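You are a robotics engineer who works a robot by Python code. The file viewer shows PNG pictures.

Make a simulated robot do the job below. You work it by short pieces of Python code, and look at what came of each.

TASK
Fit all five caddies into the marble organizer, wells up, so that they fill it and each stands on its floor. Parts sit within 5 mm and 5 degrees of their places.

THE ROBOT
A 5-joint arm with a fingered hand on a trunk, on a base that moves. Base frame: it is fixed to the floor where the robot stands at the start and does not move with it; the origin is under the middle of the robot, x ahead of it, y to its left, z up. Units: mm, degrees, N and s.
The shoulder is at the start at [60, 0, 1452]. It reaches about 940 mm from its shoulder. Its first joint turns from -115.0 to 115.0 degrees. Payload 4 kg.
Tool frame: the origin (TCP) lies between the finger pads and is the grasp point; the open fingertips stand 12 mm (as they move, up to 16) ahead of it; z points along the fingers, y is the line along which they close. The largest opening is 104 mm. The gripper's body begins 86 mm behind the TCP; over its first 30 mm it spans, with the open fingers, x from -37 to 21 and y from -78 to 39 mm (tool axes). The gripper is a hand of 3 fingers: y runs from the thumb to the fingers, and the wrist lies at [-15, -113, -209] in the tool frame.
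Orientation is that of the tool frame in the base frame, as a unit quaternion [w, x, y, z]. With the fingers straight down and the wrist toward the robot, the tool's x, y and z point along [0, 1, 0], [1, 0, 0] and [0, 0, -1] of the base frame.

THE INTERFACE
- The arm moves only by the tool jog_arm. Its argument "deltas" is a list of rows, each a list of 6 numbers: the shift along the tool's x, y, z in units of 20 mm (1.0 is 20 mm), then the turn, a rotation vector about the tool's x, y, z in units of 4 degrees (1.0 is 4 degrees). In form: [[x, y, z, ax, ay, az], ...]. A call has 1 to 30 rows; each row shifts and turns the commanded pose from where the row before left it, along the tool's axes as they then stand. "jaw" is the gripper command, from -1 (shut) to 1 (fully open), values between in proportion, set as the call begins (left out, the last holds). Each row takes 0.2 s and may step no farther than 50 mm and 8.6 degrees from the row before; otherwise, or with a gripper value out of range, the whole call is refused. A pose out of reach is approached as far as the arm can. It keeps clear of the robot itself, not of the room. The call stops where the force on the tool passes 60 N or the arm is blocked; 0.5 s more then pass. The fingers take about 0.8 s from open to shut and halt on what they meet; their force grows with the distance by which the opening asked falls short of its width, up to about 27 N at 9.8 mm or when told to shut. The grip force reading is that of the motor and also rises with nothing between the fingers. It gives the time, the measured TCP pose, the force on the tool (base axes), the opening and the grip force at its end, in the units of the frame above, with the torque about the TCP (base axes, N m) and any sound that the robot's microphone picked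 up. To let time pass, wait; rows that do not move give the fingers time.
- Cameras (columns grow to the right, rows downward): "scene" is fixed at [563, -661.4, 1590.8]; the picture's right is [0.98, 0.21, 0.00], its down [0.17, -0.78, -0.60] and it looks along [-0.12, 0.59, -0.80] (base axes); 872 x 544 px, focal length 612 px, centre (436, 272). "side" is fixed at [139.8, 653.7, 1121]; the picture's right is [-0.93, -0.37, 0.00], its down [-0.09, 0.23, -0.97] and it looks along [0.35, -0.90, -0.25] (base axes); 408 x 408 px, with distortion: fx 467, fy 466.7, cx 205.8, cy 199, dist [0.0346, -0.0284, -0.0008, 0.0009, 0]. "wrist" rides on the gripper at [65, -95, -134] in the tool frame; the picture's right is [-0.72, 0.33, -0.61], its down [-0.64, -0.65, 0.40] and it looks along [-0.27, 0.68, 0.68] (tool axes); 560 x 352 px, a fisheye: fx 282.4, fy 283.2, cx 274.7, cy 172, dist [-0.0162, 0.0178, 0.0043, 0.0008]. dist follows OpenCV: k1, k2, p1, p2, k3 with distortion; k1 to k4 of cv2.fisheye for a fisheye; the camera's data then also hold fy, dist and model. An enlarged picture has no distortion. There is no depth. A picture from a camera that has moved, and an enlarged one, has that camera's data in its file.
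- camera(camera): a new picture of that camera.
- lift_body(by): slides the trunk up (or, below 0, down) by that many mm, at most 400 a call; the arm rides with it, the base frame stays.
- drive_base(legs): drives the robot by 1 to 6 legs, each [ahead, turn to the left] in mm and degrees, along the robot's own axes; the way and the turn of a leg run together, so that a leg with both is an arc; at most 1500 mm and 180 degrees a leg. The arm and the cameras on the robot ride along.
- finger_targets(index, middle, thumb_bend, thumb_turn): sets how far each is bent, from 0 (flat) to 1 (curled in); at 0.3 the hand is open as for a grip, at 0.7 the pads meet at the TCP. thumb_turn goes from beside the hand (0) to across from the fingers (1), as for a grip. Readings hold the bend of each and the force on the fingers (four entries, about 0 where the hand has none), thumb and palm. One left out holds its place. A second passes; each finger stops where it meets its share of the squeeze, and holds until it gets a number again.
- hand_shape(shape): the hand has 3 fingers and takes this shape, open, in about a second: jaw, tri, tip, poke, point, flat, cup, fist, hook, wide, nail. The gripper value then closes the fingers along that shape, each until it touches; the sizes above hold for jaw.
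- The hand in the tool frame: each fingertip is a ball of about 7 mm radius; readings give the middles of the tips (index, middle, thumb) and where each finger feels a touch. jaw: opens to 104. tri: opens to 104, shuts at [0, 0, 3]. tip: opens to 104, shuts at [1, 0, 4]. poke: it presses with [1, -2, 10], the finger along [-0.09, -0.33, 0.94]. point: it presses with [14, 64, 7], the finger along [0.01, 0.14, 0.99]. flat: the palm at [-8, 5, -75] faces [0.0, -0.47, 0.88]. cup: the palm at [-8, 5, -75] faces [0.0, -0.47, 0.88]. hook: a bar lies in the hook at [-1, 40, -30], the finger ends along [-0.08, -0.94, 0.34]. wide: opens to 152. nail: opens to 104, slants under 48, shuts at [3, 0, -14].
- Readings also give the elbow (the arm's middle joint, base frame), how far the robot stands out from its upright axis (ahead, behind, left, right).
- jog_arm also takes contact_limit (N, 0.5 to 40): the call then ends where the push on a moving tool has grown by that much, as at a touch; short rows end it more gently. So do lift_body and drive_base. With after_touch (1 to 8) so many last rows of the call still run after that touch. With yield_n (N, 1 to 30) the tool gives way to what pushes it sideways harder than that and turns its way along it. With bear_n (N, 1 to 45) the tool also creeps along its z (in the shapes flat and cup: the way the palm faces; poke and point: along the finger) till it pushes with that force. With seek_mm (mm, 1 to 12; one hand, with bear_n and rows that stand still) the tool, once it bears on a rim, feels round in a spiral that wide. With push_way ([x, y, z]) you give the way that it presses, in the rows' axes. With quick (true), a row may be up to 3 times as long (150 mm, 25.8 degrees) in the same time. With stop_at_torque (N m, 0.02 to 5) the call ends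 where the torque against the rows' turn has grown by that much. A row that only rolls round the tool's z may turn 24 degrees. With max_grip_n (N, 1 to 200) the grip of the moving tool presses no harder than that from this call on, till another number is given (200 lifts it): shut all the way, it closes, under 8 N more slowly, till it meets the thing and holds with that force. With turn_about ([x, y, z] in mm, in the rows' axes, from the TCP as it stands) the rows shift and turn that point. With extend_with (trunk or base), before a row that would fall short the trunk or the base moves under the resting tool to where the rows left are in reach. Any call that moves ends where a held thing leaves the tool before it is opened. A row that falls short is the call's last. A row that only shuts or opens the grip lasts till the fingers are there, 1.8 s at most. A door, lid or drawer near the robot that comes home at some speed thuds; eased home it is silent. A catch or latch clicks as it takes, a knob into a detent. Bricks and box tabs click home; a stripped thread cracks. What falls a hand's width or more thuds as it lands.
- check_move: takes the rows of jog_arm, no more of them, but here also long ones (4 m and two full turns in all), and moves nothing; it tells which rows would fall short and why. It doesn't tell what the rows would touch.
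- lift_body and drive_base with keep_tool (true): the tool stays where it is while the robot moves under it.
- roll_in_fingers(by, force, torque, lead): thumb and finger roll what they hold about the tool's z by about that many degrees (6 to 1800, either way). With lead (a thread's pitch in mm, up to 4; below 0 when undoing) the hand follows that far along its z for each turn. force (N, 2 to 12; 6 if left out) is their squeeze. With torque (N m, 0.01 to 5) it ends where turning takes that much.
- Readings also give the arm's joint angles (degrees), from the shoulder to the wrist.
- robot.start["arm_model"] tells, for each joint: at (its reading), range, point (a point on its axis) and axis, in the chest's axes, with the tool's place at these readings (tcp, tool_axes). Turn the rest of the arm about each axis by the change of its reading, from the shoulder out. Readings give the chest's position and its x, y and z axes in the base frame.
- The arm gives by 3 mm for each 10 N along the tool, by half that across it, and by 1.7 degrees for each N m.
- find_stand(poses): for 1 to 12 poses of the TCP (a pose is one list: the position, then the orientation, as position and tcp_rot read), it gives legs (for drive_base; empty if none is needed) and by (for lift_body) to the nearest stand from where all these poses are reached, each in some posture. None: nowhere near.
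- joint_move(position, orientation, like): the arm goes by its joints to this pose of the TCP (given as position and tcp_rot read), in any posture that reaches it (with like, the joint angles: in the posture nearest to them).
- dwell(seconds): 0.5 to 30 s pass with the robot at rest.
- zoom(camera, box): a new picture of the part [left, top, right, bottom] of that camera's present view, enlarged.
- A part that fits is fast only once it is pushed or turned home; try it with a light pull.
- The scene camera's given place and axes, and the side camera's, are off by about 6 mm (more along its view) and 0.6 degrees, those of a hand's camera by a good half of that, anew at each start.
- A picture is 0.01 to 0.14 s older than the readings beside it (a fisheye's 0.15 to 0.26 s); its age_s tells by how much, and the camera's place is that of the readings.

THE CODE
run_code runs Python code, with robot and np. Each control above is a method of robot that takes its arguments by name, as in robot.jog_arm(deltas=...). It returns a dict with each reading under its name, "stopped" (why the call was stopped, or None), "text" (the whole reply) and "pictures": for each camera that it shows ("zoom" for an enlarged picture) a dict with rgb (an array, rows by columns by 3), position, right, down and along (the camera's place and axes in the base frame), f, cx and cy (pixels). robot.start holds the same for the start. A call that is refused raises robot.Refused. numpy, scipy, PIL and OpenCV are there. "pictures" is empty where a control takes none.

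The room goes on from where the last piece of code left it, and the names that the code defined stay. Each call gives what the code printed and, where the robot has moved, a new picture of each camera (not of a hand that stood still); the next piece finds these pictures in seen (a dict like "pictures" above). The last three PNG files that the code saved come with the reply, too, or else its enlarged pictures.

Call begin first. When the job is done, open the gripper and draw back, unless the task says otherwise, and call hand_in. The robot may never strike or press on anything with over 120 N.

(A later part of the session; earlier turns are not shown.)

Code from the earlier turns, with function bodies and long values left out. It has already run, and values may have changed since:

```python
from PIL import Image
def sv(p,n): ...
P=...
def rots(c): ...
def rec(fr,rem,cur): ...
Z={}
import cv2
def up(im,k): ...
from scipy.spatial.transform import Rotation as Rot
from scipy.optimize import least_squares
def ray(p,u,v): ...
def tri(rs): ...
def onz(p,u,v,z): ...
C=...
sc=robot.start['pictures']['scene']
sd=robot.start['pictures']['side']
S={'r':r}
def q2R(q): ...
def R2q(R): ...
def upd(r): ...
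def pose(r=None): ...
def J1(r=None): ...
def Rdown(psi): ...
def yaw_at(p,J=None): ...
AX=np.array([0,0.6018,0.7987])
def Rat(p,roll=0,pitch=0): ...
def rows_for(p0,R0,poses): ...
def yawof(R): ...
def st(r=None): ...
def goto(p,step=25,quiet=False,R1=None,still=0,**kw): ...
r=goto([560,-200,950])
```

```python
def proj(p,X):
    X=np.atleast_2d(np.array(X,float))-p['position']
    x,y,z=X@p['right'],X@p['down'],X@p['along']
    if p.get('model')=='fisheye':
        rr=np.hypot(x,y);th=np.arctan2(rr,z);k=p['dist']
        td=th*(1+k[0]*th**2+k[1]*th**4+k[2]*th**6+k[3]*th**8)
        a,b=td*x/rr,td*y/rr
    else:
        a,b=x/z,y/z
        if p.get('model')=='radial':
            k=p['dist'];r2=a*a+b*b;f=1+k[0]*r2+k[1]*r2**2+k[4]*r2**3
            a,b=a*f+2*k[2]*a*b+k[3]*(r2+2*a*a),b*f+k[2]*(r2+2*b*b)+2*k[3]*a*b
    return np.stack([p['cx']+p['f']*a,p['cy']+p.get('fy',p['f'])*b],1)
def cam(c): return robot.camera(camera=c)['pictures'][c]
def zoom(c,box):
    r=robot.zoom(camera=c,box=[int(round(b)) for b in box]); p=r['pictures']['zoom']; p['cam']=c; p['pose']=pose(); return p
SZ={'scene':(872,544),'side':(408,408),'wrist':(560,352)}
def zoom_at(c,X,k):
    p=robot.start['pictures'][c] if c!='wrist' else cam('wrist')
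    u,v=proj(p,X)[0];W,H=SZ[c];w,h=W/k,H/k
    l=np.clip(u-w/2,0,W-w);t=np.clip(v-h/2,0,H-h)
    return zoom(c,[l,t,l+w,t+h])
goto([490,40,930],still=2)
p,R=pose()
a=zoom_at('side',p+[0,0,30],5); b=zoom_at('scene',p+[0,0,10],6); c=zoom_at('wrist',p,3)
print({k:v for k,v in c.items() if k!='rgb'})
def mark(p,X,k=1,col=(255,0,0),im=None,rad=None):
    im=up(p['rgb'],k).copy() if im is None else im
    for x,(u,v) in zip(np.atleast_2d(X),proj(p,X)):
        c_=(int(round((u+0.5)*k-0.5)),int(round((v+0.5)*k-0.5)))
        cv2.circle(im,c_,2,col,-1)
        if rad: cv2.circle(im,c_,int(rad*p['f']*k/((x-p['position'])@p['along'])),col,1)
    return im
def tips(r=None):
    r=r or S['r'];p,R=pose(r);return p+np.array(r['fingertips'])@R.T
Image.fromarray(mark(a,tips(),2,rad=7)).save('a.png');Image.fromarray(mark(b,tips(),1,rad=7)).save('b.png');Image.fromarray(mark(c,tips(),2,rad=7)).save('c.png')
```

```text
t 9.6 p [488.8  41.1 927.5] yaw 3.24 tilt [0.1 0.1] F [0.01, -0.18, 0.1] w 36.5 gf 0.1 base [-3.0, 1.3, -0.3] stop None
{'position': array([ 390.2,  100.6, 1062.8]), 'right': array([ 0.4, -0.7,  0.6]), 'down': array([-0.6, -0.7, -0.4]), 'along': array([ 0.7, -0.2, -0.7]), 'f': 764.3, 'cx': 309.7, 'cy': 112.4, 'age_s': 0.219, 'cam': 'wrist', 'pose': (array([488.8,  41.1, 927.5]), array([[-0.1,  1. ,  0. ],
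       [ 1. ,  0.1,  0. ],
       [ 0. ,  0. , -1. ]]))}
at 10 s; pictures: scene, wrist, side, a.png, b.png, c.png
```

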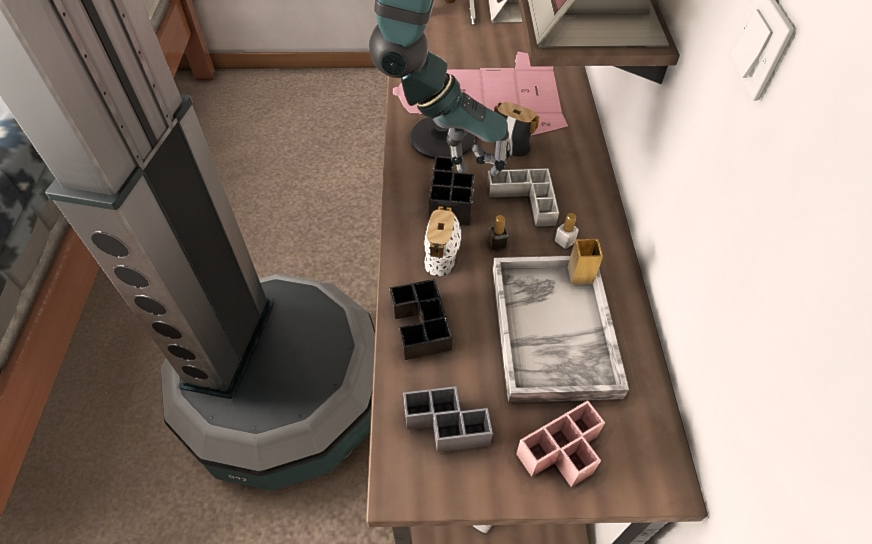

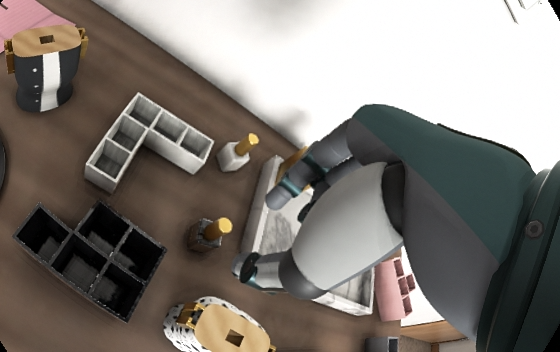

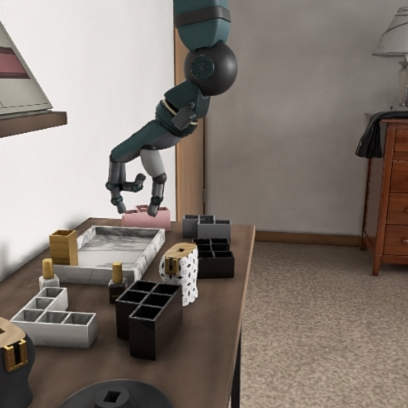

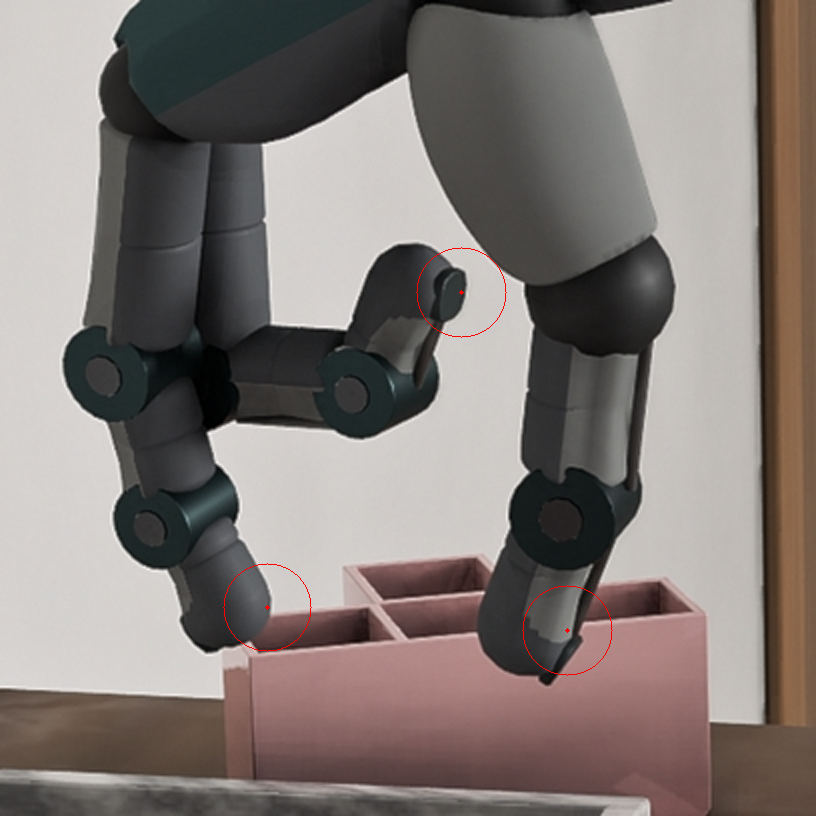

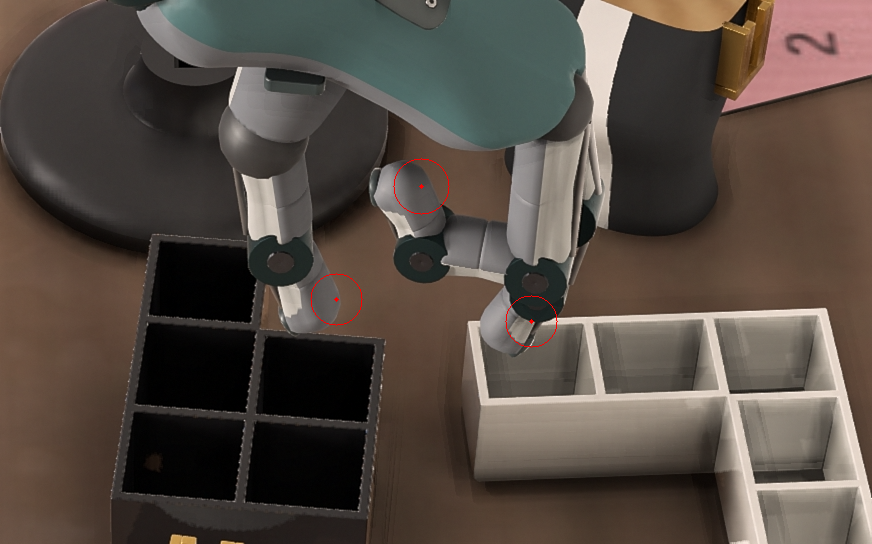

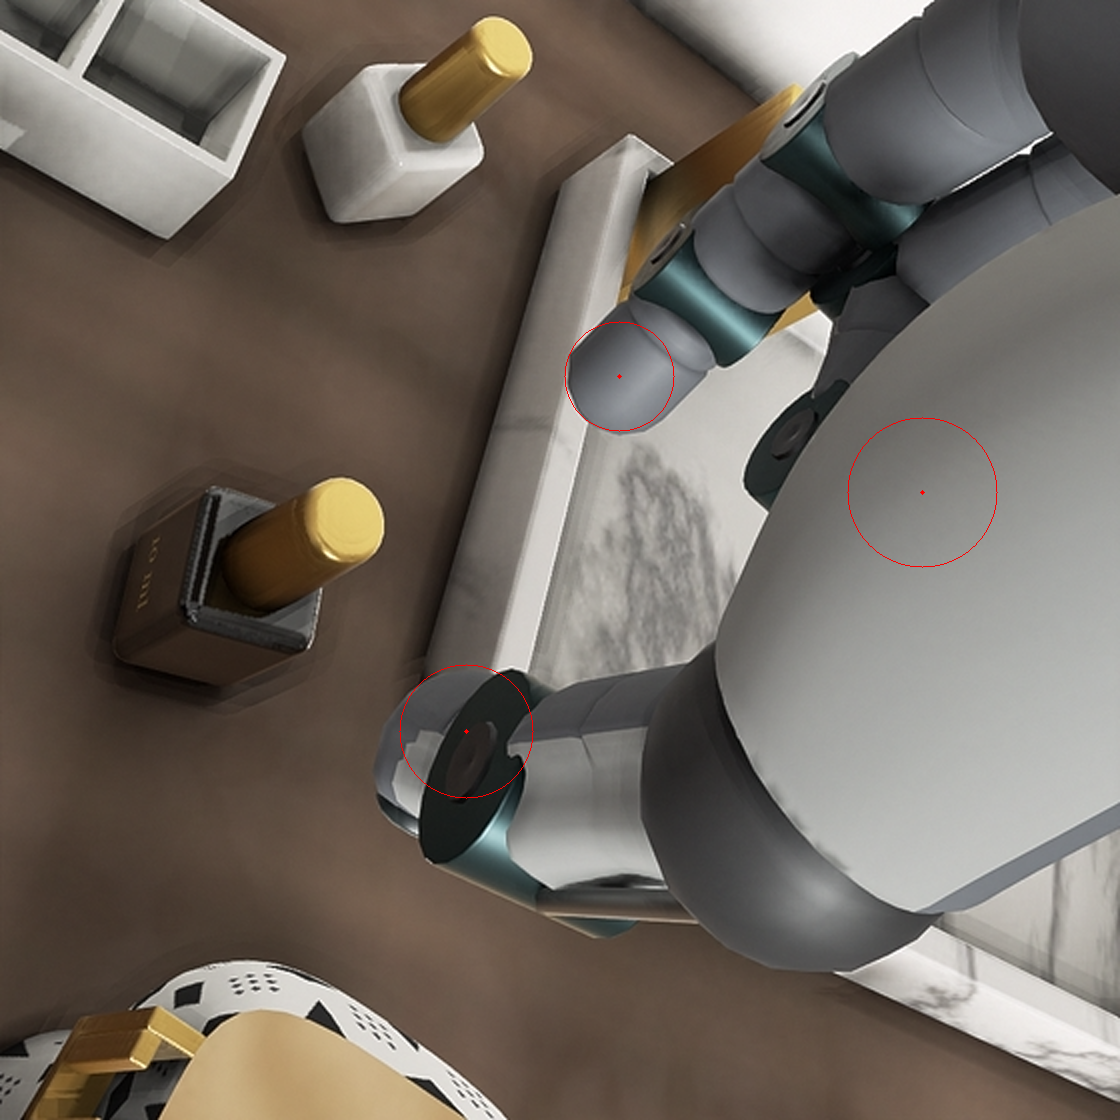

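```python
CAL=[]
def grab(tag):
    p,R=pose()
    d={'tag':tag,'pose':(p,R),'tips':tips(),
       'side':zoom_at('side',p+[0,0,20],6),'scene':zoom_at('scene',p+[0,0,10],6),
       'w':[zoom('wrist',[10,10,290,200]),zoom('wrist',[10,160,290,345])]}
    CAL.append(d);return d
grab('0')
for i,q in enumerate([[520,-10,905],[630,-130,900],[620,-300,900],[660,-420,880],[500,-430,880],[470,-290,900]]):
    goto(q,still=2);grab(str(i+1))
print([ (w['rgb'].shape,w['f']) for w in CAL[0]['w']])
Image.fromarray(np.vstack([np.hstack([CAL[i]['w'][j]['rgb'] for i in (0,1,2)]) for j in (0,1)])).save('a.png')
Image.fromarray(np.vstack([np.hstack([CAL[i]['w'][j]['rgb'] for i in (3,4,5)]) for j in (0,1)])).save('b.png')
Image.fromarray(np.vstack([np.hstack([mark(CAL[i]['side'],CAL[i]['tips'],1,rad=7) for i in ii]) for ii in ((1,2,3),(4,5,6))])).save('c.png')
```

```text
t 10.8 p [520.1 -12.6 906.4] yaw -3.24 tilt [ 0.1 -0.1] F [0.14, -0.72, -0.19] w 36.5 gf 0.0 base [-3.0, 1.3, -0.3] stop None
t 12.7 p [ 630.1 -129.9  898.1] yaw -14.54 tilt [-0.2  0.3] F [0.71, -0.13, -0.48] w 36.5 gf 0.0 base [-3.0, 1.3, -0.3] stop None
t 15.0 p [ 619.1 -299.8  899.6] yaw -29.84 tilt [0.2 0.1] F [0.06, -0.02, 0.19] w 36.5 gf 0.1 base [-3.0, 1.3, -0.3] stop None
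t 16.6 p [ 651.1 -400.5  889. ] yaw -35.13 tilt [-0.1 -0.1] F [0.6, 0.2, -0.3] w 36.5 gf 0.0 base [-3.0, 1.3, -0.3] stop None
t 18.7 p [ 500.6 -431.   877.6] yaw -46.06 tilt [ 0.5 -0.3] F [-0.29, -0.13, 0.02] w 36.5 gf 0.1 base [-3.0, 1.3, -0.3] stop None
t 20.4 p [ 467.3 -288.3  900.4] yaw -36.92 tilt [0. 0.] F [-0.56, 0.75, 0.14] w 36.5 gf 0.1 base [-3.0, 1.3, -0.3] stop None
[((560, 560, 3), 335.4), ((560, 560, 3), 326.8)]
at 20 s; pictures: scene, wrist, side, a.png, b.png, c.png
```

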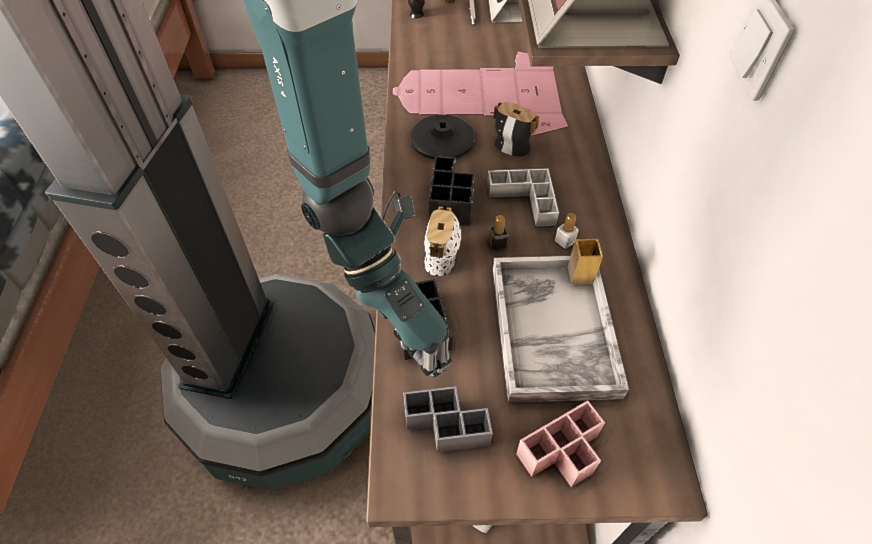

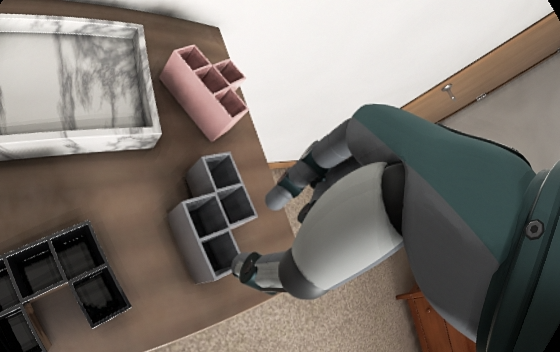

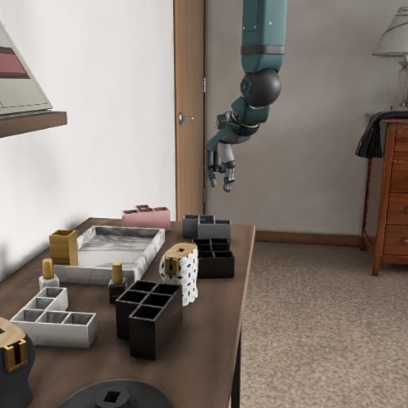

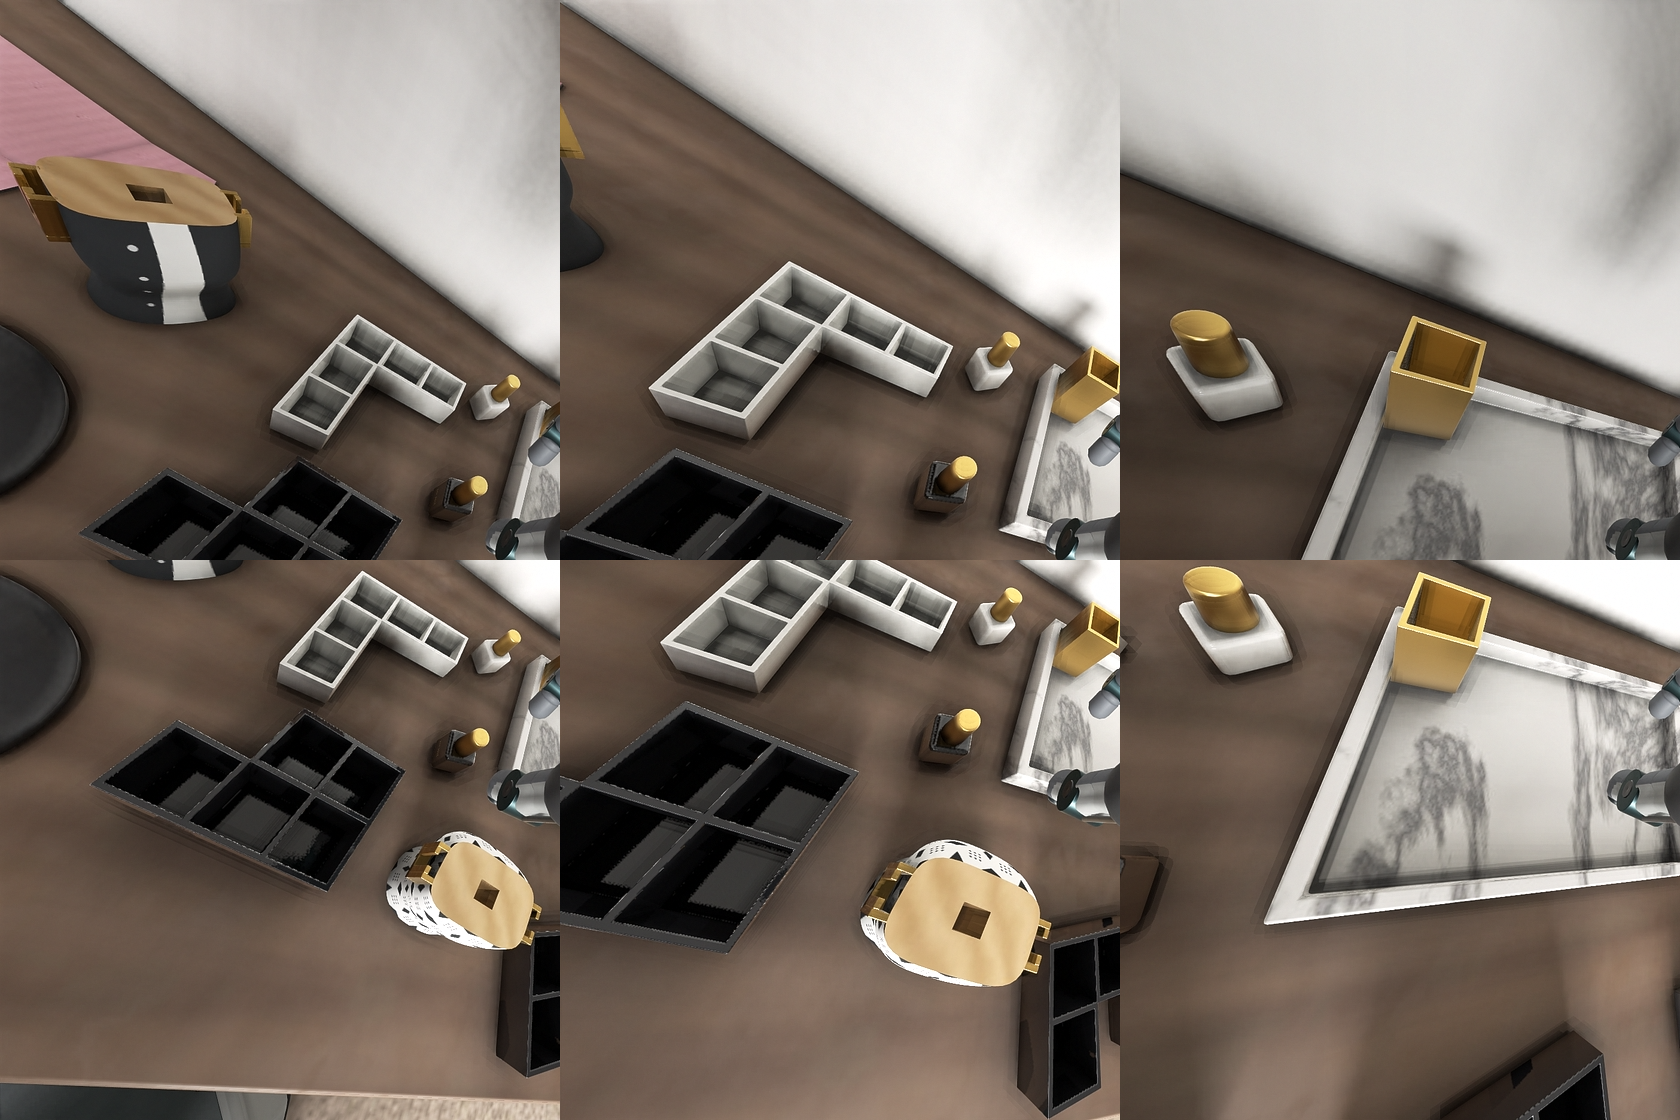

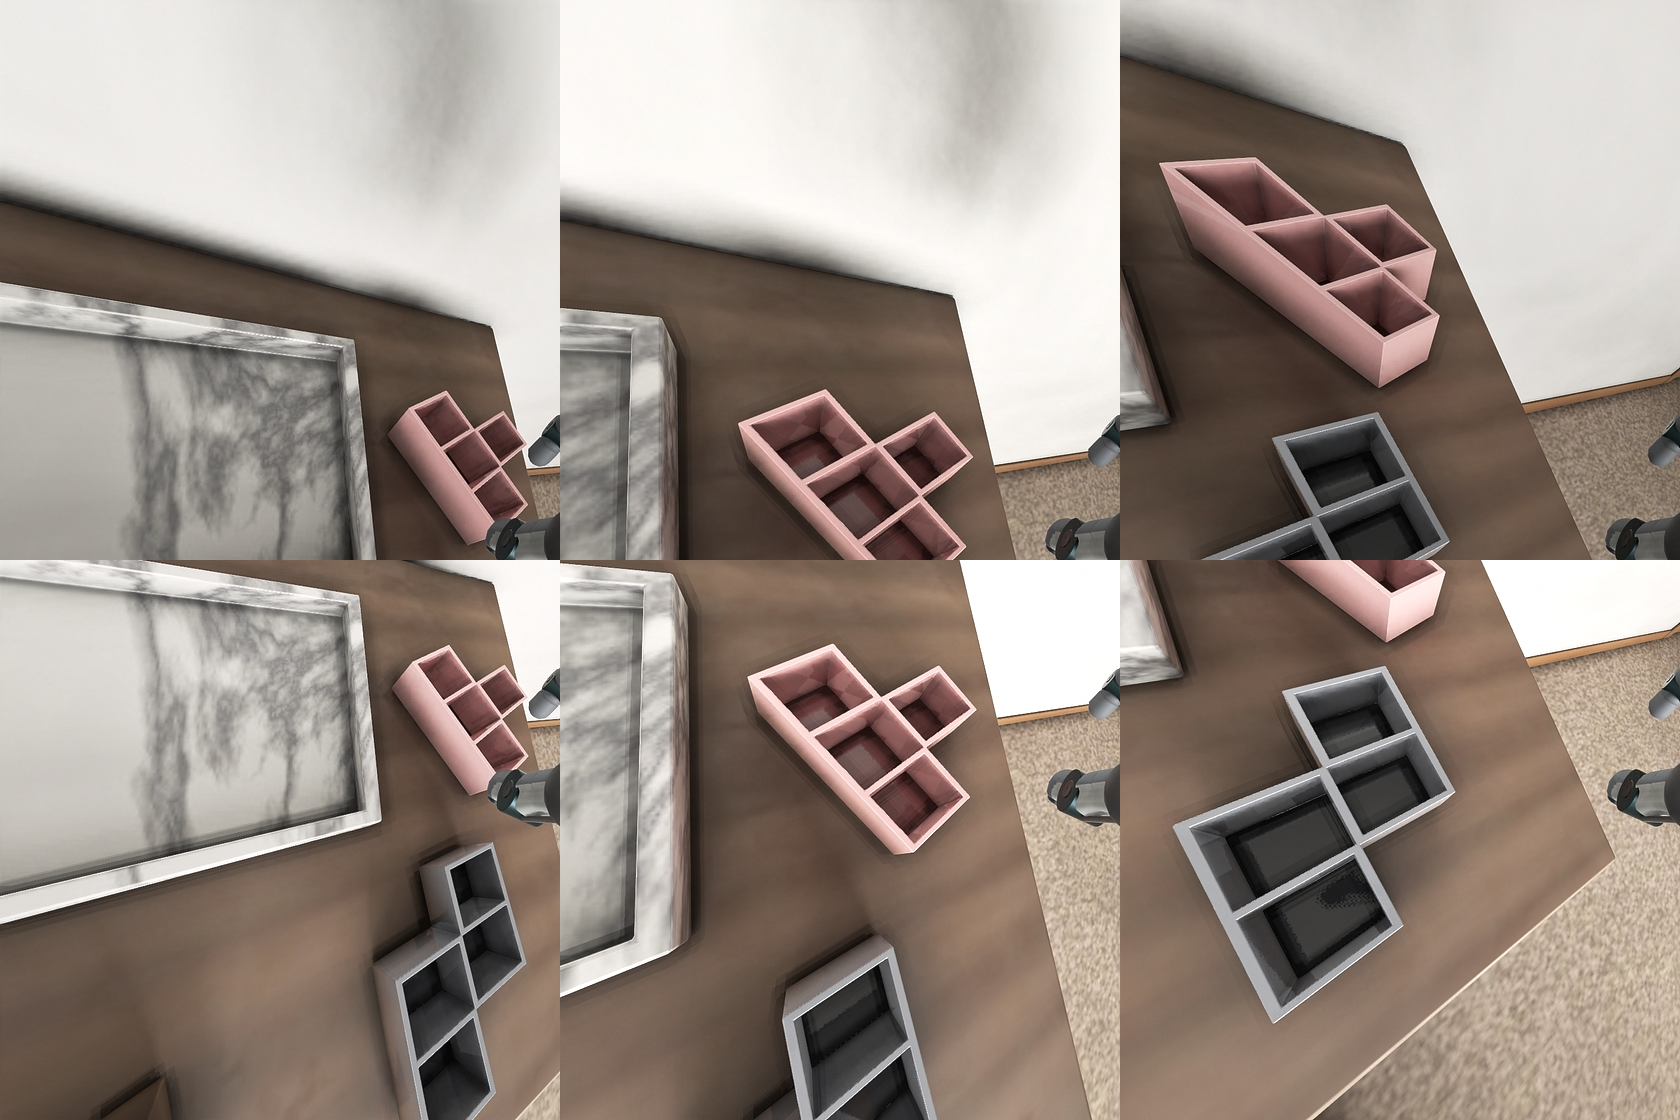

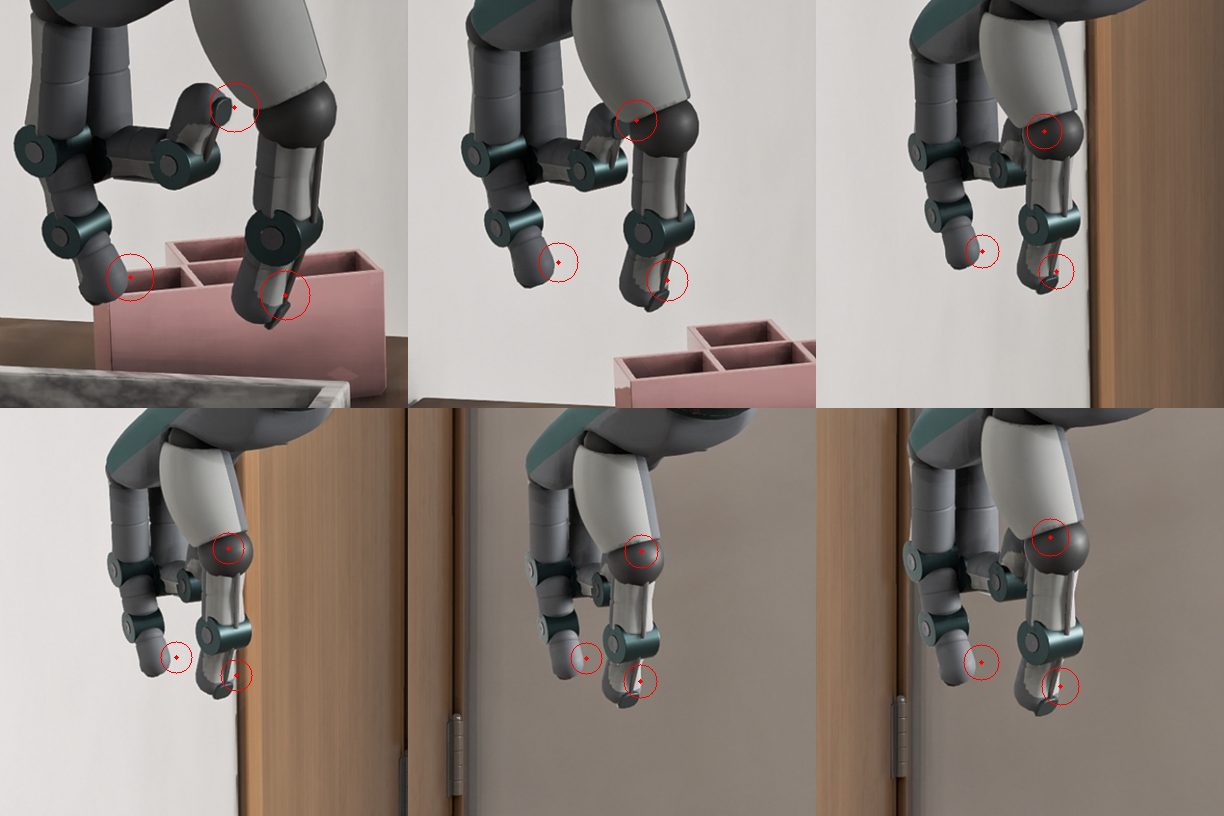

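```python
P['G']=[(0,0)]
def corner(n,i,j,s_,c):
    # outer corner at grid node (i,j) of piece n (local mm)
    cs=set(P[n]);near=[(a_,b_) for a_ in(i-1,i) for b_ in (j-1,j) if (a_,b_) in cs]
    sx=np.sign(sum(a_+.5-i for a_,b_ in near));sy=np.sign(sum(b_+.5-j for a_,b_ in near))
    return np.array([i*s_+sx*c,j*s_+sy*c])
nodes={'V':[(0,3),(0,2),(3,3),(3,0),(2,0)],'P':[(0,3),(1,3),(2,2),(2,0),(0,0)],'G':[(0,1),(1,1),(1,0),(0,0)],'tr':[(0,6),(0,0),(4,0)],
'T':[(3,2),(3,1),(0,2),(0,1),(2,0),(1,0)],'Z':[(0,2),(2,2),(3,1),(3,0),(1,0),(0,1)],'U':[(0,3),(0,0),(2,0)]}
for k_,v_ in Z.items(): v_['cam']='side' if k_[0]=='s' else 'scene'
OB=[];cnt={}
for n,k1,p1,k2,p2 in C:
    i=cnt.get(n,0);cnt[n]=i+1
    OB.append((Z[k1],None,n,nodes[n][i],np.array(p1)+.5));OB.append((Z[k2],None,n,nodes[n][i],np.array([(p2[0]%816+.5)/2,(p2[1]+.5)/2])))
W={(0,0):[('V',(3,3),357,315),('V',(3,0),465,383),('V',(2,0),451,406),('V',(0,3),273,410),('V',(0,2),327,431)],
(0,1):[('V',(3,3),362,571),('V',(3,0),467,640),('V',(2,0),454,662),('V',(0,3),279,666),('V',(0,2),333,686),('P',(0,3),92,785),('P',(1,3),178,720),('P',(2,2),305,711),('P',(2,0),405,769),('P',(0,0),329,890)],
(1,0):[('V',(3,3),789,261),('V',(3,0),952,345),('V',(2,0),939,377),('V',(0,3),649,388),('V',(0,2),748,418)],
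(1,1):[('P',(2,2),686,701),('P',(2,0),858,773),('P',(0,0),728,953)],
(2,0):[('G',(1,1),1414,316),('G',(1,0),1487,341),('G',(0,0),1475,391),('G',(0,1),1390,367)],
(2,1):[('G',(1,1),1422,572),('G',(1,0),1491,597),('G',(0,0),1480,647),('G',(0,1),1397,623),('tr',(0,6),1264,923)],
(3,0):[('tr',(4,0),354,339),('T',(3,1),446,391),('T',(3,2),411,407),('T',(2,0),504,411),('T',(1,0),526,442)],
(3,1):[('tr',(4,0),360,595),('tr',(0,0),381,820),('Z',(3,1),446,863),('Z',(3,0),493,843),('Z',(1,0),526,962),('Z',(2,2),396,983)],
(4,1):[('T',(3,2),748,677),('T',(3,1),834,644),('T',(2,0),940,666),('T',(1,0),976,709),('T',(0,1),969,796),('T',(0,2),914,852)],
(5,0):[('T',(3,2),1159,163),('T',(3,1),1256,157),('T',(2,0),1389,205),('T',(1,0),1436,250),('T',(0,1),1439,315),('T',(0,2),1385,339)],
(5,1):[('Z',(3,1),1282,691),('Z',(3,0),1386,666),('Z',(1,0),1455,793),('Z',(0,1),1403,926),('Z',(0,2),1274,1023),('Z',(2,2),1173,824)]}
for (i,j),L in W.items():
    for n,nd,u,v in L: OB.append((CAL[i]['w'][j],i,n,nd,np.array([u%560+.5,v%560+.5])))
TB=[(a,0,0,(113,303)),(a,0,2,(261,317)),(a,0,1,(207.5,143.5)),(b,0,2,(312,308)),(b,0,0,(506,329)),(b,0,1,(397,187)),(c,0,0,(311.5,190))]
for i,(pi,pt) in enumerate([((105,281),(256,300)),((124,267),(233,287)),((146,253),(220,274)),((153,253),(213,271)),((158,255),(213,278)),((141,259),(217,285))]):
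    TB+= [(CAL[i+1]['side'],i+1,0,pi),(CAL[i+1]['side'],i+1,2,pt)]
names=['V','P','U','Z','T','G','tr']
X0={'scene':np.zeros(6),'side':np.zeros(6),'wrist':np.zeros(6),'geo':np.array([37.5,0.5,10.]),
'V':np.array([520,70,15.3,795.]),'P':np.array([405,58,6.3,819.]),'U':np.array([427,-224,25,800.]),'Z':np.array([470,-367,19,806.]),'T':np.array([665,-389,42,812.]),'G':np.array([664,-35,14,845.]),'tr':np.array([600,-244,14,791.])}
for i in range(7): X0['n%d'%i]=np.zeros(6)
def pack(D): return np.concatenate([D[k] for k in D])
def unpack(x,D):
    o={};i=0
    for k in D: o[k]=x[i:i+len(D[k])];i+=len(D[k])
    return o
def rv(d): return Rot.from_rotvec(np.radians(d)).as_matrix()
def fix(p,X=None,noise=None):
    X=X or CX
    q=dict(p);d=X[p['cam']]
    if p['cam']=='wrist':
        t,R=p['pose'];M=R@rv(d[3:])@R.T;pos=p['position']+R@d[:3]
        if noise is not None:
            N=rv(noise[3:]);pos=t+noise[:3]+N@(pos-t);M=N@M
    else: M=rv(d[3:]);pos=p['position']+d[:3]
    q['position']=pos
    for k in('right','down','along'): q[k]=M@p[k]
    return q
def l2w(ps,xy,dz=0):
    c_,s_=np.cos(np.radians(ps[2])),np.sin(np.radians(ps[2]));xy=np.atleast_2d(xy)
    return np.stack([ps[0]+c_*xy[:,0]-s_*xy[:,1],ps[1]+s_*xy[:,0]+c_*xy[:,1],np.full(len(xy),ps[3]+dz)],1)
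def tipres(X):
    res=[]
    for p,i,k,uv in TB:
        nz=X['n%d'%i];t,R=CAL[i]['pose'];w=t+nz[:3]+rv(nz[3:])@(CAL[i]['tips'][k]-t)
        q=fix(p,X,nz);res.append((proj(q,w)[0]-uv)*np.linalg.norm(w-q['position'])/q['f']/0.7)
    return res
def priors(X):
    res=[X['scene']/[6,6,6,.6,.6,.6],X['side']/[6,6,6,.6,.6,.6],X['wrist']/[3,3,3,.35,.35,.35]]
    return res+[X[k]/[.6,.6,.6,.15,.15,.15] for k in X if k[0]=='n']
def f(x):
    X=unpack(x,X0);s_,c_,tw=X['geo'];res=[]
    for p,i,n,nd,uv in OB:
        xy=corner(n,*nd,s_,c_) if n!='tr' else np.array([nd[0]*s_+(tw if nd[0] else -tw),nd[1]*s_+(tw if nd[1] else -tw)])
        w=l2w(X[n],xy);q=fix(p,X,None if i is None else X['n%d'%i])
        res.append((proj(q,w)[0]-uv)/1.2)
    return np.concatenate(res+tipres(X)+priors(X))
o=least_squares(f,pack(X0),loss='soft_l1');CX=unpack(o.x,X0)
np.set_printoptions(precision=2)
sd_=unpack(np.sqrt(np.diag(np.linalg.inv(o.jac.T@o.jac))),X0)
for k in CX: print(k,CX[k],sd_[k])
rr=f(o.x);print(np.sqrt(np.mean(rr[:2*len(OB)]**2)),rr[2*len(OB):2*len(OB)+2*len(TB)])
```

```text
scene [ 1.7  -0.11  2.9   0.03 -0.02 -0.28] [2.21 1.86 2.4  0.13 0.14 0.11]
side [-5.07  1.36  0.69 -0.16  0.14 -0.2 ] [2.19 1.88 1.7  0.09 0.12 0.11]
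wrist [-1.55  2.99  4.49 -0.14 -0.17 -0.03] [0.88 0.92 0.65 0.2  0.19 0.15]
geo [38.05  0.89  8.47] [0.12 0.1  0.35]
V [520.14  67.19  14.82 796.52] [0.84 0.78 0.16 0.74]
P [403.11  57.36   5.58 820.62] [0.84 0.77 0.17 0.68]
U [ 426.   -225.91   25.07  801.96] [0.6  0.82 0.22 0.71]
Z [ 467.67 -369.99   18.93  808.56] [0.56 0.87 0.18 0.59]
T [ 661.7  -393.58   41.52  814.7 ] [0.68 0.9  0.18 0.61]
G [663.65 -39.06  13.09 847.48] [0.76 0.81 0.55 0.71]
tr [ 597.64 -250.45   13.64  792.65] [0.65 0.84 0.17 0.74]
n0 [-0.44 -0.14  0.6  -0.06  0.04 -0.1 ] [0.64 0.51 0.59 0.14 0.14 0.14]
n1 [ 1.37 -0.34 -0.22  0.05 -0.07 -0.08] [0.68 0.51 0.5  0.14 0.16 0.13]
n2 [ 0.05  0.76 -0.48  0.03  0.04  0.01] [0.46 0.58 0.54 0.15 0.15 0.14]
n3 [ 0.    0.02  0.46 -0.   -0.07  0.12] [0.43 0.47 0.5  0.14 0.15 0.16]
n4 [-0.51  0.43 -0.04 -0.04  0.19  0.12] [0.61 0.58 0.46 0.15 0.27 0.18]
n5 [-0.11 -1.2  -0.08 -0.06 -0.06 -0.06] [0.47 0.69 0.46 0.15 0.14 0.11]
n6 [ 0.3   0.12 -0.13 -0.01 -0.01 -0.01] [0.55 0.6  0.48 0.15 0.15 0.15]
0.8998381178460937 [ 0.03  0.46  0.5  -0.58  1.03  1.75  0.42 -0.83  0.68 -0.57  0.12  2.01 -0.79 -0.95 -1.46 -0.39 -0.11 -0.46  1.1  -0.12  0.75 -0.7  -0.85  0.58 -0.75 -0.12
  2.05  0.43  1.65  0.27 -0.1  -0.19 -1.4   0.13 -0.13  0.3   0.99 -0.61]
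at 20 s; pictures: none, as the robot has not moved
```

```python
from scipy.ndimage import map_coordinates, gaussian_filter, gaussian_filter1d
def segs(n,g):
    s_,c_,tw,to,ti,tc=g[:6];out=[]
    if n=='tr':
        for off in (tc,tw):
            for i in range(4):
                out.append(((i*s_+3,-off),((i+1)*s_-3,-off)));
                if i<3: out.append(((i*s_+3,6*s_+off),((i+1)*s_-3,6*s_+off)))
            for j in range(6):
                out.append(((-off,j*s_+3),(-off,(j+1)*s_-3)))
                if j<4: out.append(((4*s_+off,j*s_+3),(4*s_+off,(j+1)*s_-3)))
        return np.array(out)
    cs=set(P[n])
    for (i,j) in P[n]:
        for dx,dy in((1,0),(-1,0),(0,1),(0,-1)):
            ins=[ti] if (i+dx,j+dy) in cs else [c_,to]
            if n=='G': ins=[g[6],g[7]]
            for d in ins:
                m=np.array([(i+.5)*s_+dx*(s_/2-d),(j+.5)*s_+dy*(s_/2-d)]);t=np.array([-dy,dx])*13
                out.append((m-t,m+t))
    return np.array(out)
def l2w3(ps,xy):
    # ps: x,y,yaw,ztop[,tiltx,tilty] ; tilt about the origin corner
    w=l2w(ps,xy)
    if len(ps)>4: w=ps[[0,1,3]]+(w-ps[[0,1,3]])@rv([ps[4],ps[5],0]).T
    return w
def prep(p):
    if 'gr' not in p: p['gr']=gaussian_filter(np.sqrt(p['rgb'].astype(np.float32).mean(2)+4)*16,0.7)
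    return p['gr']
def measure(q,n,ps,g,rng=1.3,thr=1.5,mask=None):
    im=prep(q);H,W_=im.shape;out=[];SG=segs(n,g)
    for k,(a_,b_) in enumerate(SG):
        w=l2w3(ps,np.array([a_,b_]));uv=proj(q,w)
        if uv.min()<6 or uv[:,0].max()>W_-6 or uv[:,1].max()>H-6 or ((w-q['position'])@q['along']).min()<30: continue
        t=uv[1]-uv[0];L=np.linalg.norm(t)
        if L<8: continue
        t/=L;nn=np.array([-t[1],t[0]])
        d=(b_-a_)/np.linalg.norm(b_-a_);m=(a_+b_)/2
        e=proj(q,l2w3(ps,np.array([m,m+np.array([-d[1],d[0]])])));pxmm=abs((e[1]-e[0])@nn)
        if pxmm<0.9: continue
        R_=rng*pxmm;offs=np.arange(-R_-2,R_+2.01,0.25)
        pts=uv[0]+np.linspace(0,1,24)[:,None]*(uv[1]-uv[0])
        if mask is not None and mask[pts[:,1].astype(int),pts[:,0].astype(int)].any(): continue
        G=pts[:,None,:]+offs[None,:,None]*nn-0.5
        pr=map_coordinates(im,[G[...,1],G[...,0]],order=1,mode='nearest')
        dg=gaussian_filter1d(pr,2,axis=1,order=1)*4
        gm=np.abs(np.median(dg,0))
        ok=np.where((np.abs(offs)<=R_)&(gm>=np.roll(gm,1))&(gm>np.roll(gm,-1))&(gm>thr))[0]
        if not len(ok): continue
        i=ok[np.argmax(gm[ok]*np.exp(-.5*(offs[ok]/R_)**2))]
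        sub=0.5*(gm[i-1]-gm[i+1])/(gm[i-1]-2*gm[i]+gm[i+1])
        off=offs[i]+0.25*sub
        out.append((k,nn,uv.mean(0)@nn+off,pxmm,gm[i]))
    return out
def eres(q,n,ps,g,M):
    if not M: return np.zeros(0)
    SG=segs(n,g)[[m[0] for m in M]]
    uv=proj(q,l2w3(ps,SG.reshape(-1,2))).reshape(-1,2,2).mean(1)
    return (np.einsum('ij,ij->i',uv,np.array([m[1] for m in M]))-np.array([m[2] for m in M]))/np.hypot(0.35,0.12*np.array([m[3] for m in M]))
def draw(q,items,k=1,g=None,im=None):
    im=up(q['rgb'],k).copy() if im is None else im
    for n,ps,col in items:
        for a_,b_ in segs(n,CX['geo'] if g is None else g):
            uv=proj(q,l2w3(ps,np.array([a_,b_])))*k-.5
            if np.abs(uv).max()<1e4: cv2.line(im,tuple(int(x*16) for x in uv[0]),tuple(int(x*16) for x in uv[1]),col,1,cv2.LINE_AA,4)
    return im
VIEWS=[(Z['PV'],None,'PV'),(Z['ZT'],None,'ZT'),(Z['U'],None,'U'),(Z['tray'],None,['G','tr']),(Z['s1'],None,['G','tr','T']),(Z['s2'],None,'TZP'),(Z['s3'],None,'V'),(Z['s4'],None,'P')]
for (i,j),L in W.items(): VIEWS.append((CAL[i]['w'][j],i,sorted({l[0] for l in L})))
VIEWS+=[(CAL[6]['w'][0],6,['T','tr']),(CAL[6]['w'][1],6,['U','tr']),(CAL[4]['w'][0],4,['T','tr'])]
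CX['geo']=np.array([38,0.8,8.5,3.8,1.5,0.8,1,4])
for it in range(3):
    MS=[[(n,measure(fix(p,CX,None if i is None else CX['n%d'%i]),n,CX[n],CX['geo'])) for n in ns] for p,i,ns in VIEWS]
    def f2(x):
        X=unpack(x,CX);res=[]
        for (p,i,ns),ms in zip(VIEWS,MS):
            q=fix(p,X,None if i is None else X['n%d'%i])
            for n,M in ms: res.append(eres(q,n,X[n],X['geo'],M))
        return np.concatenate(res+tipres(X)+priors(X))
    o=least_squares(f2,pack(CX),loss='cauchy',f_scale=1.5,max_nfev=15);CX=unpack(o.x,CX)
    print(len(o.fun),np.median(np.abs(o.fun)))
for k in CX: print(k,CX[k])
Image.fromarray(np.vstack([np.hstack([draw(fix(Z[k]),[(n,CX[n],(0,255,0)) for n in names]) for k in kk]) for kk in (('PV','ZT'),('U','tray'))])).save('a.png')
```

```text
788 0.6310437045761816
800 0.41603133965043654
805 0.41246759321398374
scene [ 0.1  -1.01  4.09  0.01 -0.18 -0.25]
side [-7.9   2.87  0.98 -0.16  0.12 -0.1 ]
wrist [-1.59  3.6   4.24 -0.1  -0.2  -0.19]
geo [38.07  0.5   8.8   3.54  1.58  0.94  0.46  3.57]
V [520.19  67.74  14.84 795.85]
P [402.71  57.37   5.6  820.06]
U [ 426.21 -225.33   25.35  799.74]
Z [ 467.9  -370.66   19.07  808.05]
T [ 662.15 -393.77   41.66  813.98]
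G [666.9  -40.5   20.39 847.4 ]
tr [ 599.07 -250.66   13.77  792.11]
n0 [-0.74 -0.17  0.06 -0.09  0.09  0.11]
n1 [ 0.93 -1.01  0.56  0.16 -0.04 -0.04]
n2 [ 0.87  0.67 -1.16  0.1   0.03 -0.03]
n3 [ 0.08  0.01  0.96 -0.02 -0.02  0.  ]
n4 [-0.66  0.58 -0.25 -0.23  0.59 -0.03]
n5 [-0.33 -1.66 -0.23  0.04  0.01 -0.11]
n6 [ 0.24  0.12 -0.08 -0.28 -0.13  0.18]
at 20 s; pictures: a.png
```

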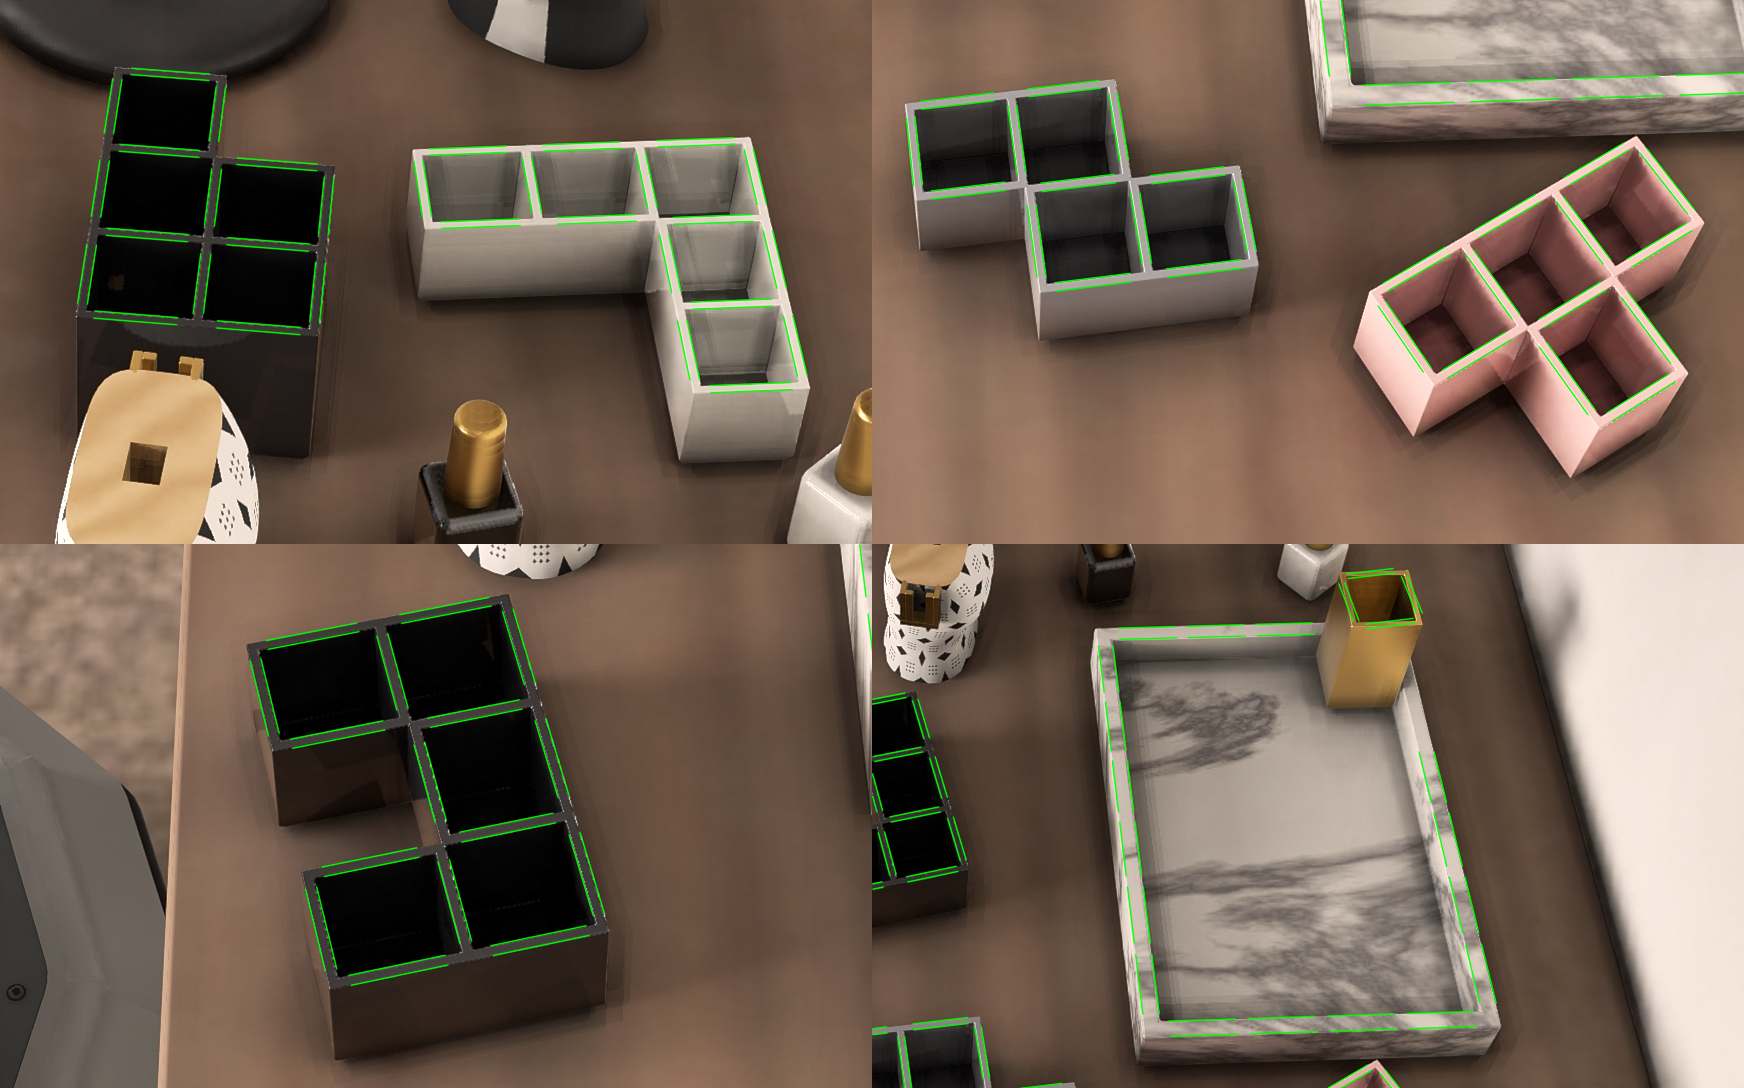

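```python
CX['G']=np.array([663.65,-39.06,13.7,847.4]);CX['geo'][6:]=[1,4]
def ptres(X):
    s_,c_,tw=X['geo'][:3];res=[]
    for p,i,n,nd,uv in OB:
        xy=corner(n,*nd,s_,c_ if n!='G' else X['geo'][6]) if n!='tr' else np.array([nd[0]*s_+(tw if nd[0] else -tw),nd[1]*s_+(tw if nd[1] else -tw)])
        res.append((proj(fix(p,X,None if i is None else X['n%d'%i]),l2w(X[n],xy))[0]-uv)/1.5)
    return res
for it in range(2):
    MS=[[(n,measure(fix(p,CX,None if i is None else CX['n%d'%i]),n,CX[n],CX['geo'])) for n in ns] for p,i,ns in VIEWS]
    def f3(x): return np.concatenate([f2(x)]+ptres(unpack(x,CX)))
    o=least_squares(f3,pack(CX),loss='cauchy',f_scale=1.5,max_nfev=15);CX=unpack(o.x,CX)
for k in CX: print(k,CX[k])
TR=CX['tr'].copy();TY=TR[2]
def b2t(p):
    p=np.array(p,float);d=p[:2]-TR[:2];c_,s_=np.cos(np.radians(TY)),np.sin(np.radians(TY))
    return np.array([c_*d[0]+s_*d[1],-s_*d[0]+c_*d[1]]+list(p[2:]))
def t2b(p):
    return np.array(list(l2w(TR,np.array(p[:2],float))[0,:2])+list(p[2:]))
for n in names: print(n,b2t(CX[n][:2]),CX[n][2]-TY)
sc=dict(sc);sc['cam']='scene';scf=fix(sc)
# table height from bottom of vertical edges
def bottom(q,top,uv):
    o_,d=ray(q,*uv);t=((top[:2]-o_[:2])@d[:2])/(d[:2]@d[:2]);return (o_+t*d)[2]
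print('bottoms',bottom(fix(Z['s3']),l2w(CX['V'],corner('V',0,3,38.07,.5))[0],(340,320)),bottom(fix(Z['s4']),l2w(CX['P'],corner('P',0,3,38.07,.5))[0],((1268-816)/2,370)),
 'gold',bottom(fix(Z['tray']),l2w(CX['G'],corner('G',0,0,38.07,1))[0],(456,164)))
for n,uv,z in [('table front near',(367,522),756),('table back near',(706,517),756),('table front far',(391,0),756),('bed leg',(215,78),0),('bed',(0,480),200),('bed',(0,480),300),('torso',(440,232),865),('torso2',(515,113),865)]:
    print(n,b2t(onz(scf,*uv,z)))
a=zoom('scene',[500,0,700,110]);b=zoom('side',[0,70,90,160]);c=zoom('scene',[370,0,540,100])
for i in range(6):
    upd(robot.jog_arm(deltas=[[0]*6]));st();print(S['r']['chest position'],S['r']['joint angles'])
```

```text
scene [ 0.07 -0.44  3.83  0.01 -0.16 -0.3 ]
side [-6.9   2.33  0.71 -0.15  0.09 -0.14]
wrist [-1.81  3.68  4.47 -0.1  -0.15 -0.13]
geo [38.04  0.54  8.71  3.54  1.58  0.95  0.56  3.63]
V [520.46  67.67  14.78 796.13]
P [403.06  57.48   5.53 820.28]
U [ 426.24 -225.19   25.24  800.28]
Z [ 467.87 -370.26   19.    808.21]
T [ 661.94 -393.53   41.6   814.13]
G [664.17 -39.21  13.53 847.56]
tr [ 599.06 -250.55   13.74  792.48]
n0 [-0.46 -0.15  0.26 -0.08  0.09  0.06]
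n1 [ 1.11 -0.87  0.83  0.12 -0.04 -0.07]
n2 [ 1.01  0.66 -0.87  0.1   0.03  0.  ]
n3 [ 0.1   0.22  1.21 -0.03 -0.02  0.01]
n4 [-0.66  0.72 -0.18 -0.15  0.65 -0.02]
n5 [-0.31 -1.24 -0.1   0.04  0.03 -0.11]
n6 [ 0.13 -0.06 -0.72 -0.17 -0.23  0.31]
V [ -0.75 327.78] 1.0328659158529128
P [-117.21  345.77] -8.210763539407118
U [-161.84   65.68] 11.496124350282265
Z [-155.87  -85.12] 5.261056118563104
T [  27.12 -153.83] 27.853723709958885
G [113.46 189.81] -0.20947508083758493
tr [0. 0.] 0.0
bottoms 762.4700048686445 762.6285436234913 gold 775.9368190412613
table front near [-212.78 -168.1   756.  ]
table back near [ 234.03 -177.9   756.  ]
table front far [-190.89 1118.24  756.  ]
bed leg [-990.51 1875.84    0.  ]
bed [-1100.1    100.94   200.  ]
bed [-1030.73    65.67   300.  ]
torso [-101.4   235.09  865.  ]
torso2 [ 49.49 520.53 865.  ]
t 20.7 p [ 467.6 -287.8  900.3] yaw -36.92 tilt [0. 0.] F [0.44, -0.24, 0.16] w 36.5 gf 0.0 base [-3.0, 1.3, -0.3] stop None
[0.2, 1.9, 1452.3] [37.0, 81.8, 0.0, 97.1, 0.0, -35.8, 0.1]
t 21.0 p [ 467.6 -288.   900.2] yaw -36.92 tilt [0.1  0.05] F [-0.2, 0.25, 0.43] w 36.5 gf 0.0 base [-3.0, 1.3, -0.3] stop None
[0.2, 1.6, 1452.3] [37.0, 81.8, 0.0, 97.0, 0.0, -35.8, 0.1]
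t 21.3 p [ 467.6 -288.   900.3] yaw -36.92 tilt [0. 0.] F [-0.07, -0.19, 0.01] w 36.5 gf 0.0 base [-3.0, 1.3, -0.3] stop None
[0.1, 1.6, 1452.3] [37.0, 81.8, 0.0, 97.0, 0.0, -35.8, 0.1]
t 21.6 p [ 467.6 -288.   900.3] yaw -36.92 tilt [0. 0.] F [-0.04, 0.31, -0.22] w 36.5 gf 0.1 base [-3.0, 1.3, -0.3] stop None
[0.2, 1.7, 1452.3] [37.0, 81.8, 0.0, 97.0, 0.0, -35.8, 0.1]
t 21.9 p [ 467.6 -288.   900.3] yaw -36.92 tilt [0. 0.] F [-0.17, 0.15, 0.34] w 36.5 gf 0.1 base [-3.0, 1.3, -0.3] stop None
[0.2, 1.6, 1452.3] [37.0, 81.8, 0.0, 97.0, 0.0, -35.8, 0.1]
t 22.2 p [ 467.6 -288.   900.3] yaw -36.92 tilt [0. 0.] F [0.34, 0.47, 0.03] w 36.5 gf 0.0 base [-3.0, 1.3, -0.3] stop None
[0.2, 1.6, 1452.3] [37.0, 81.8, 0.0, 97.0, 0.0, -35.8, 0.1]
at 22 s; pictures: scene, wrist, side, 062_zoom.png, 063_zoom.png, 064_zoom.png
```

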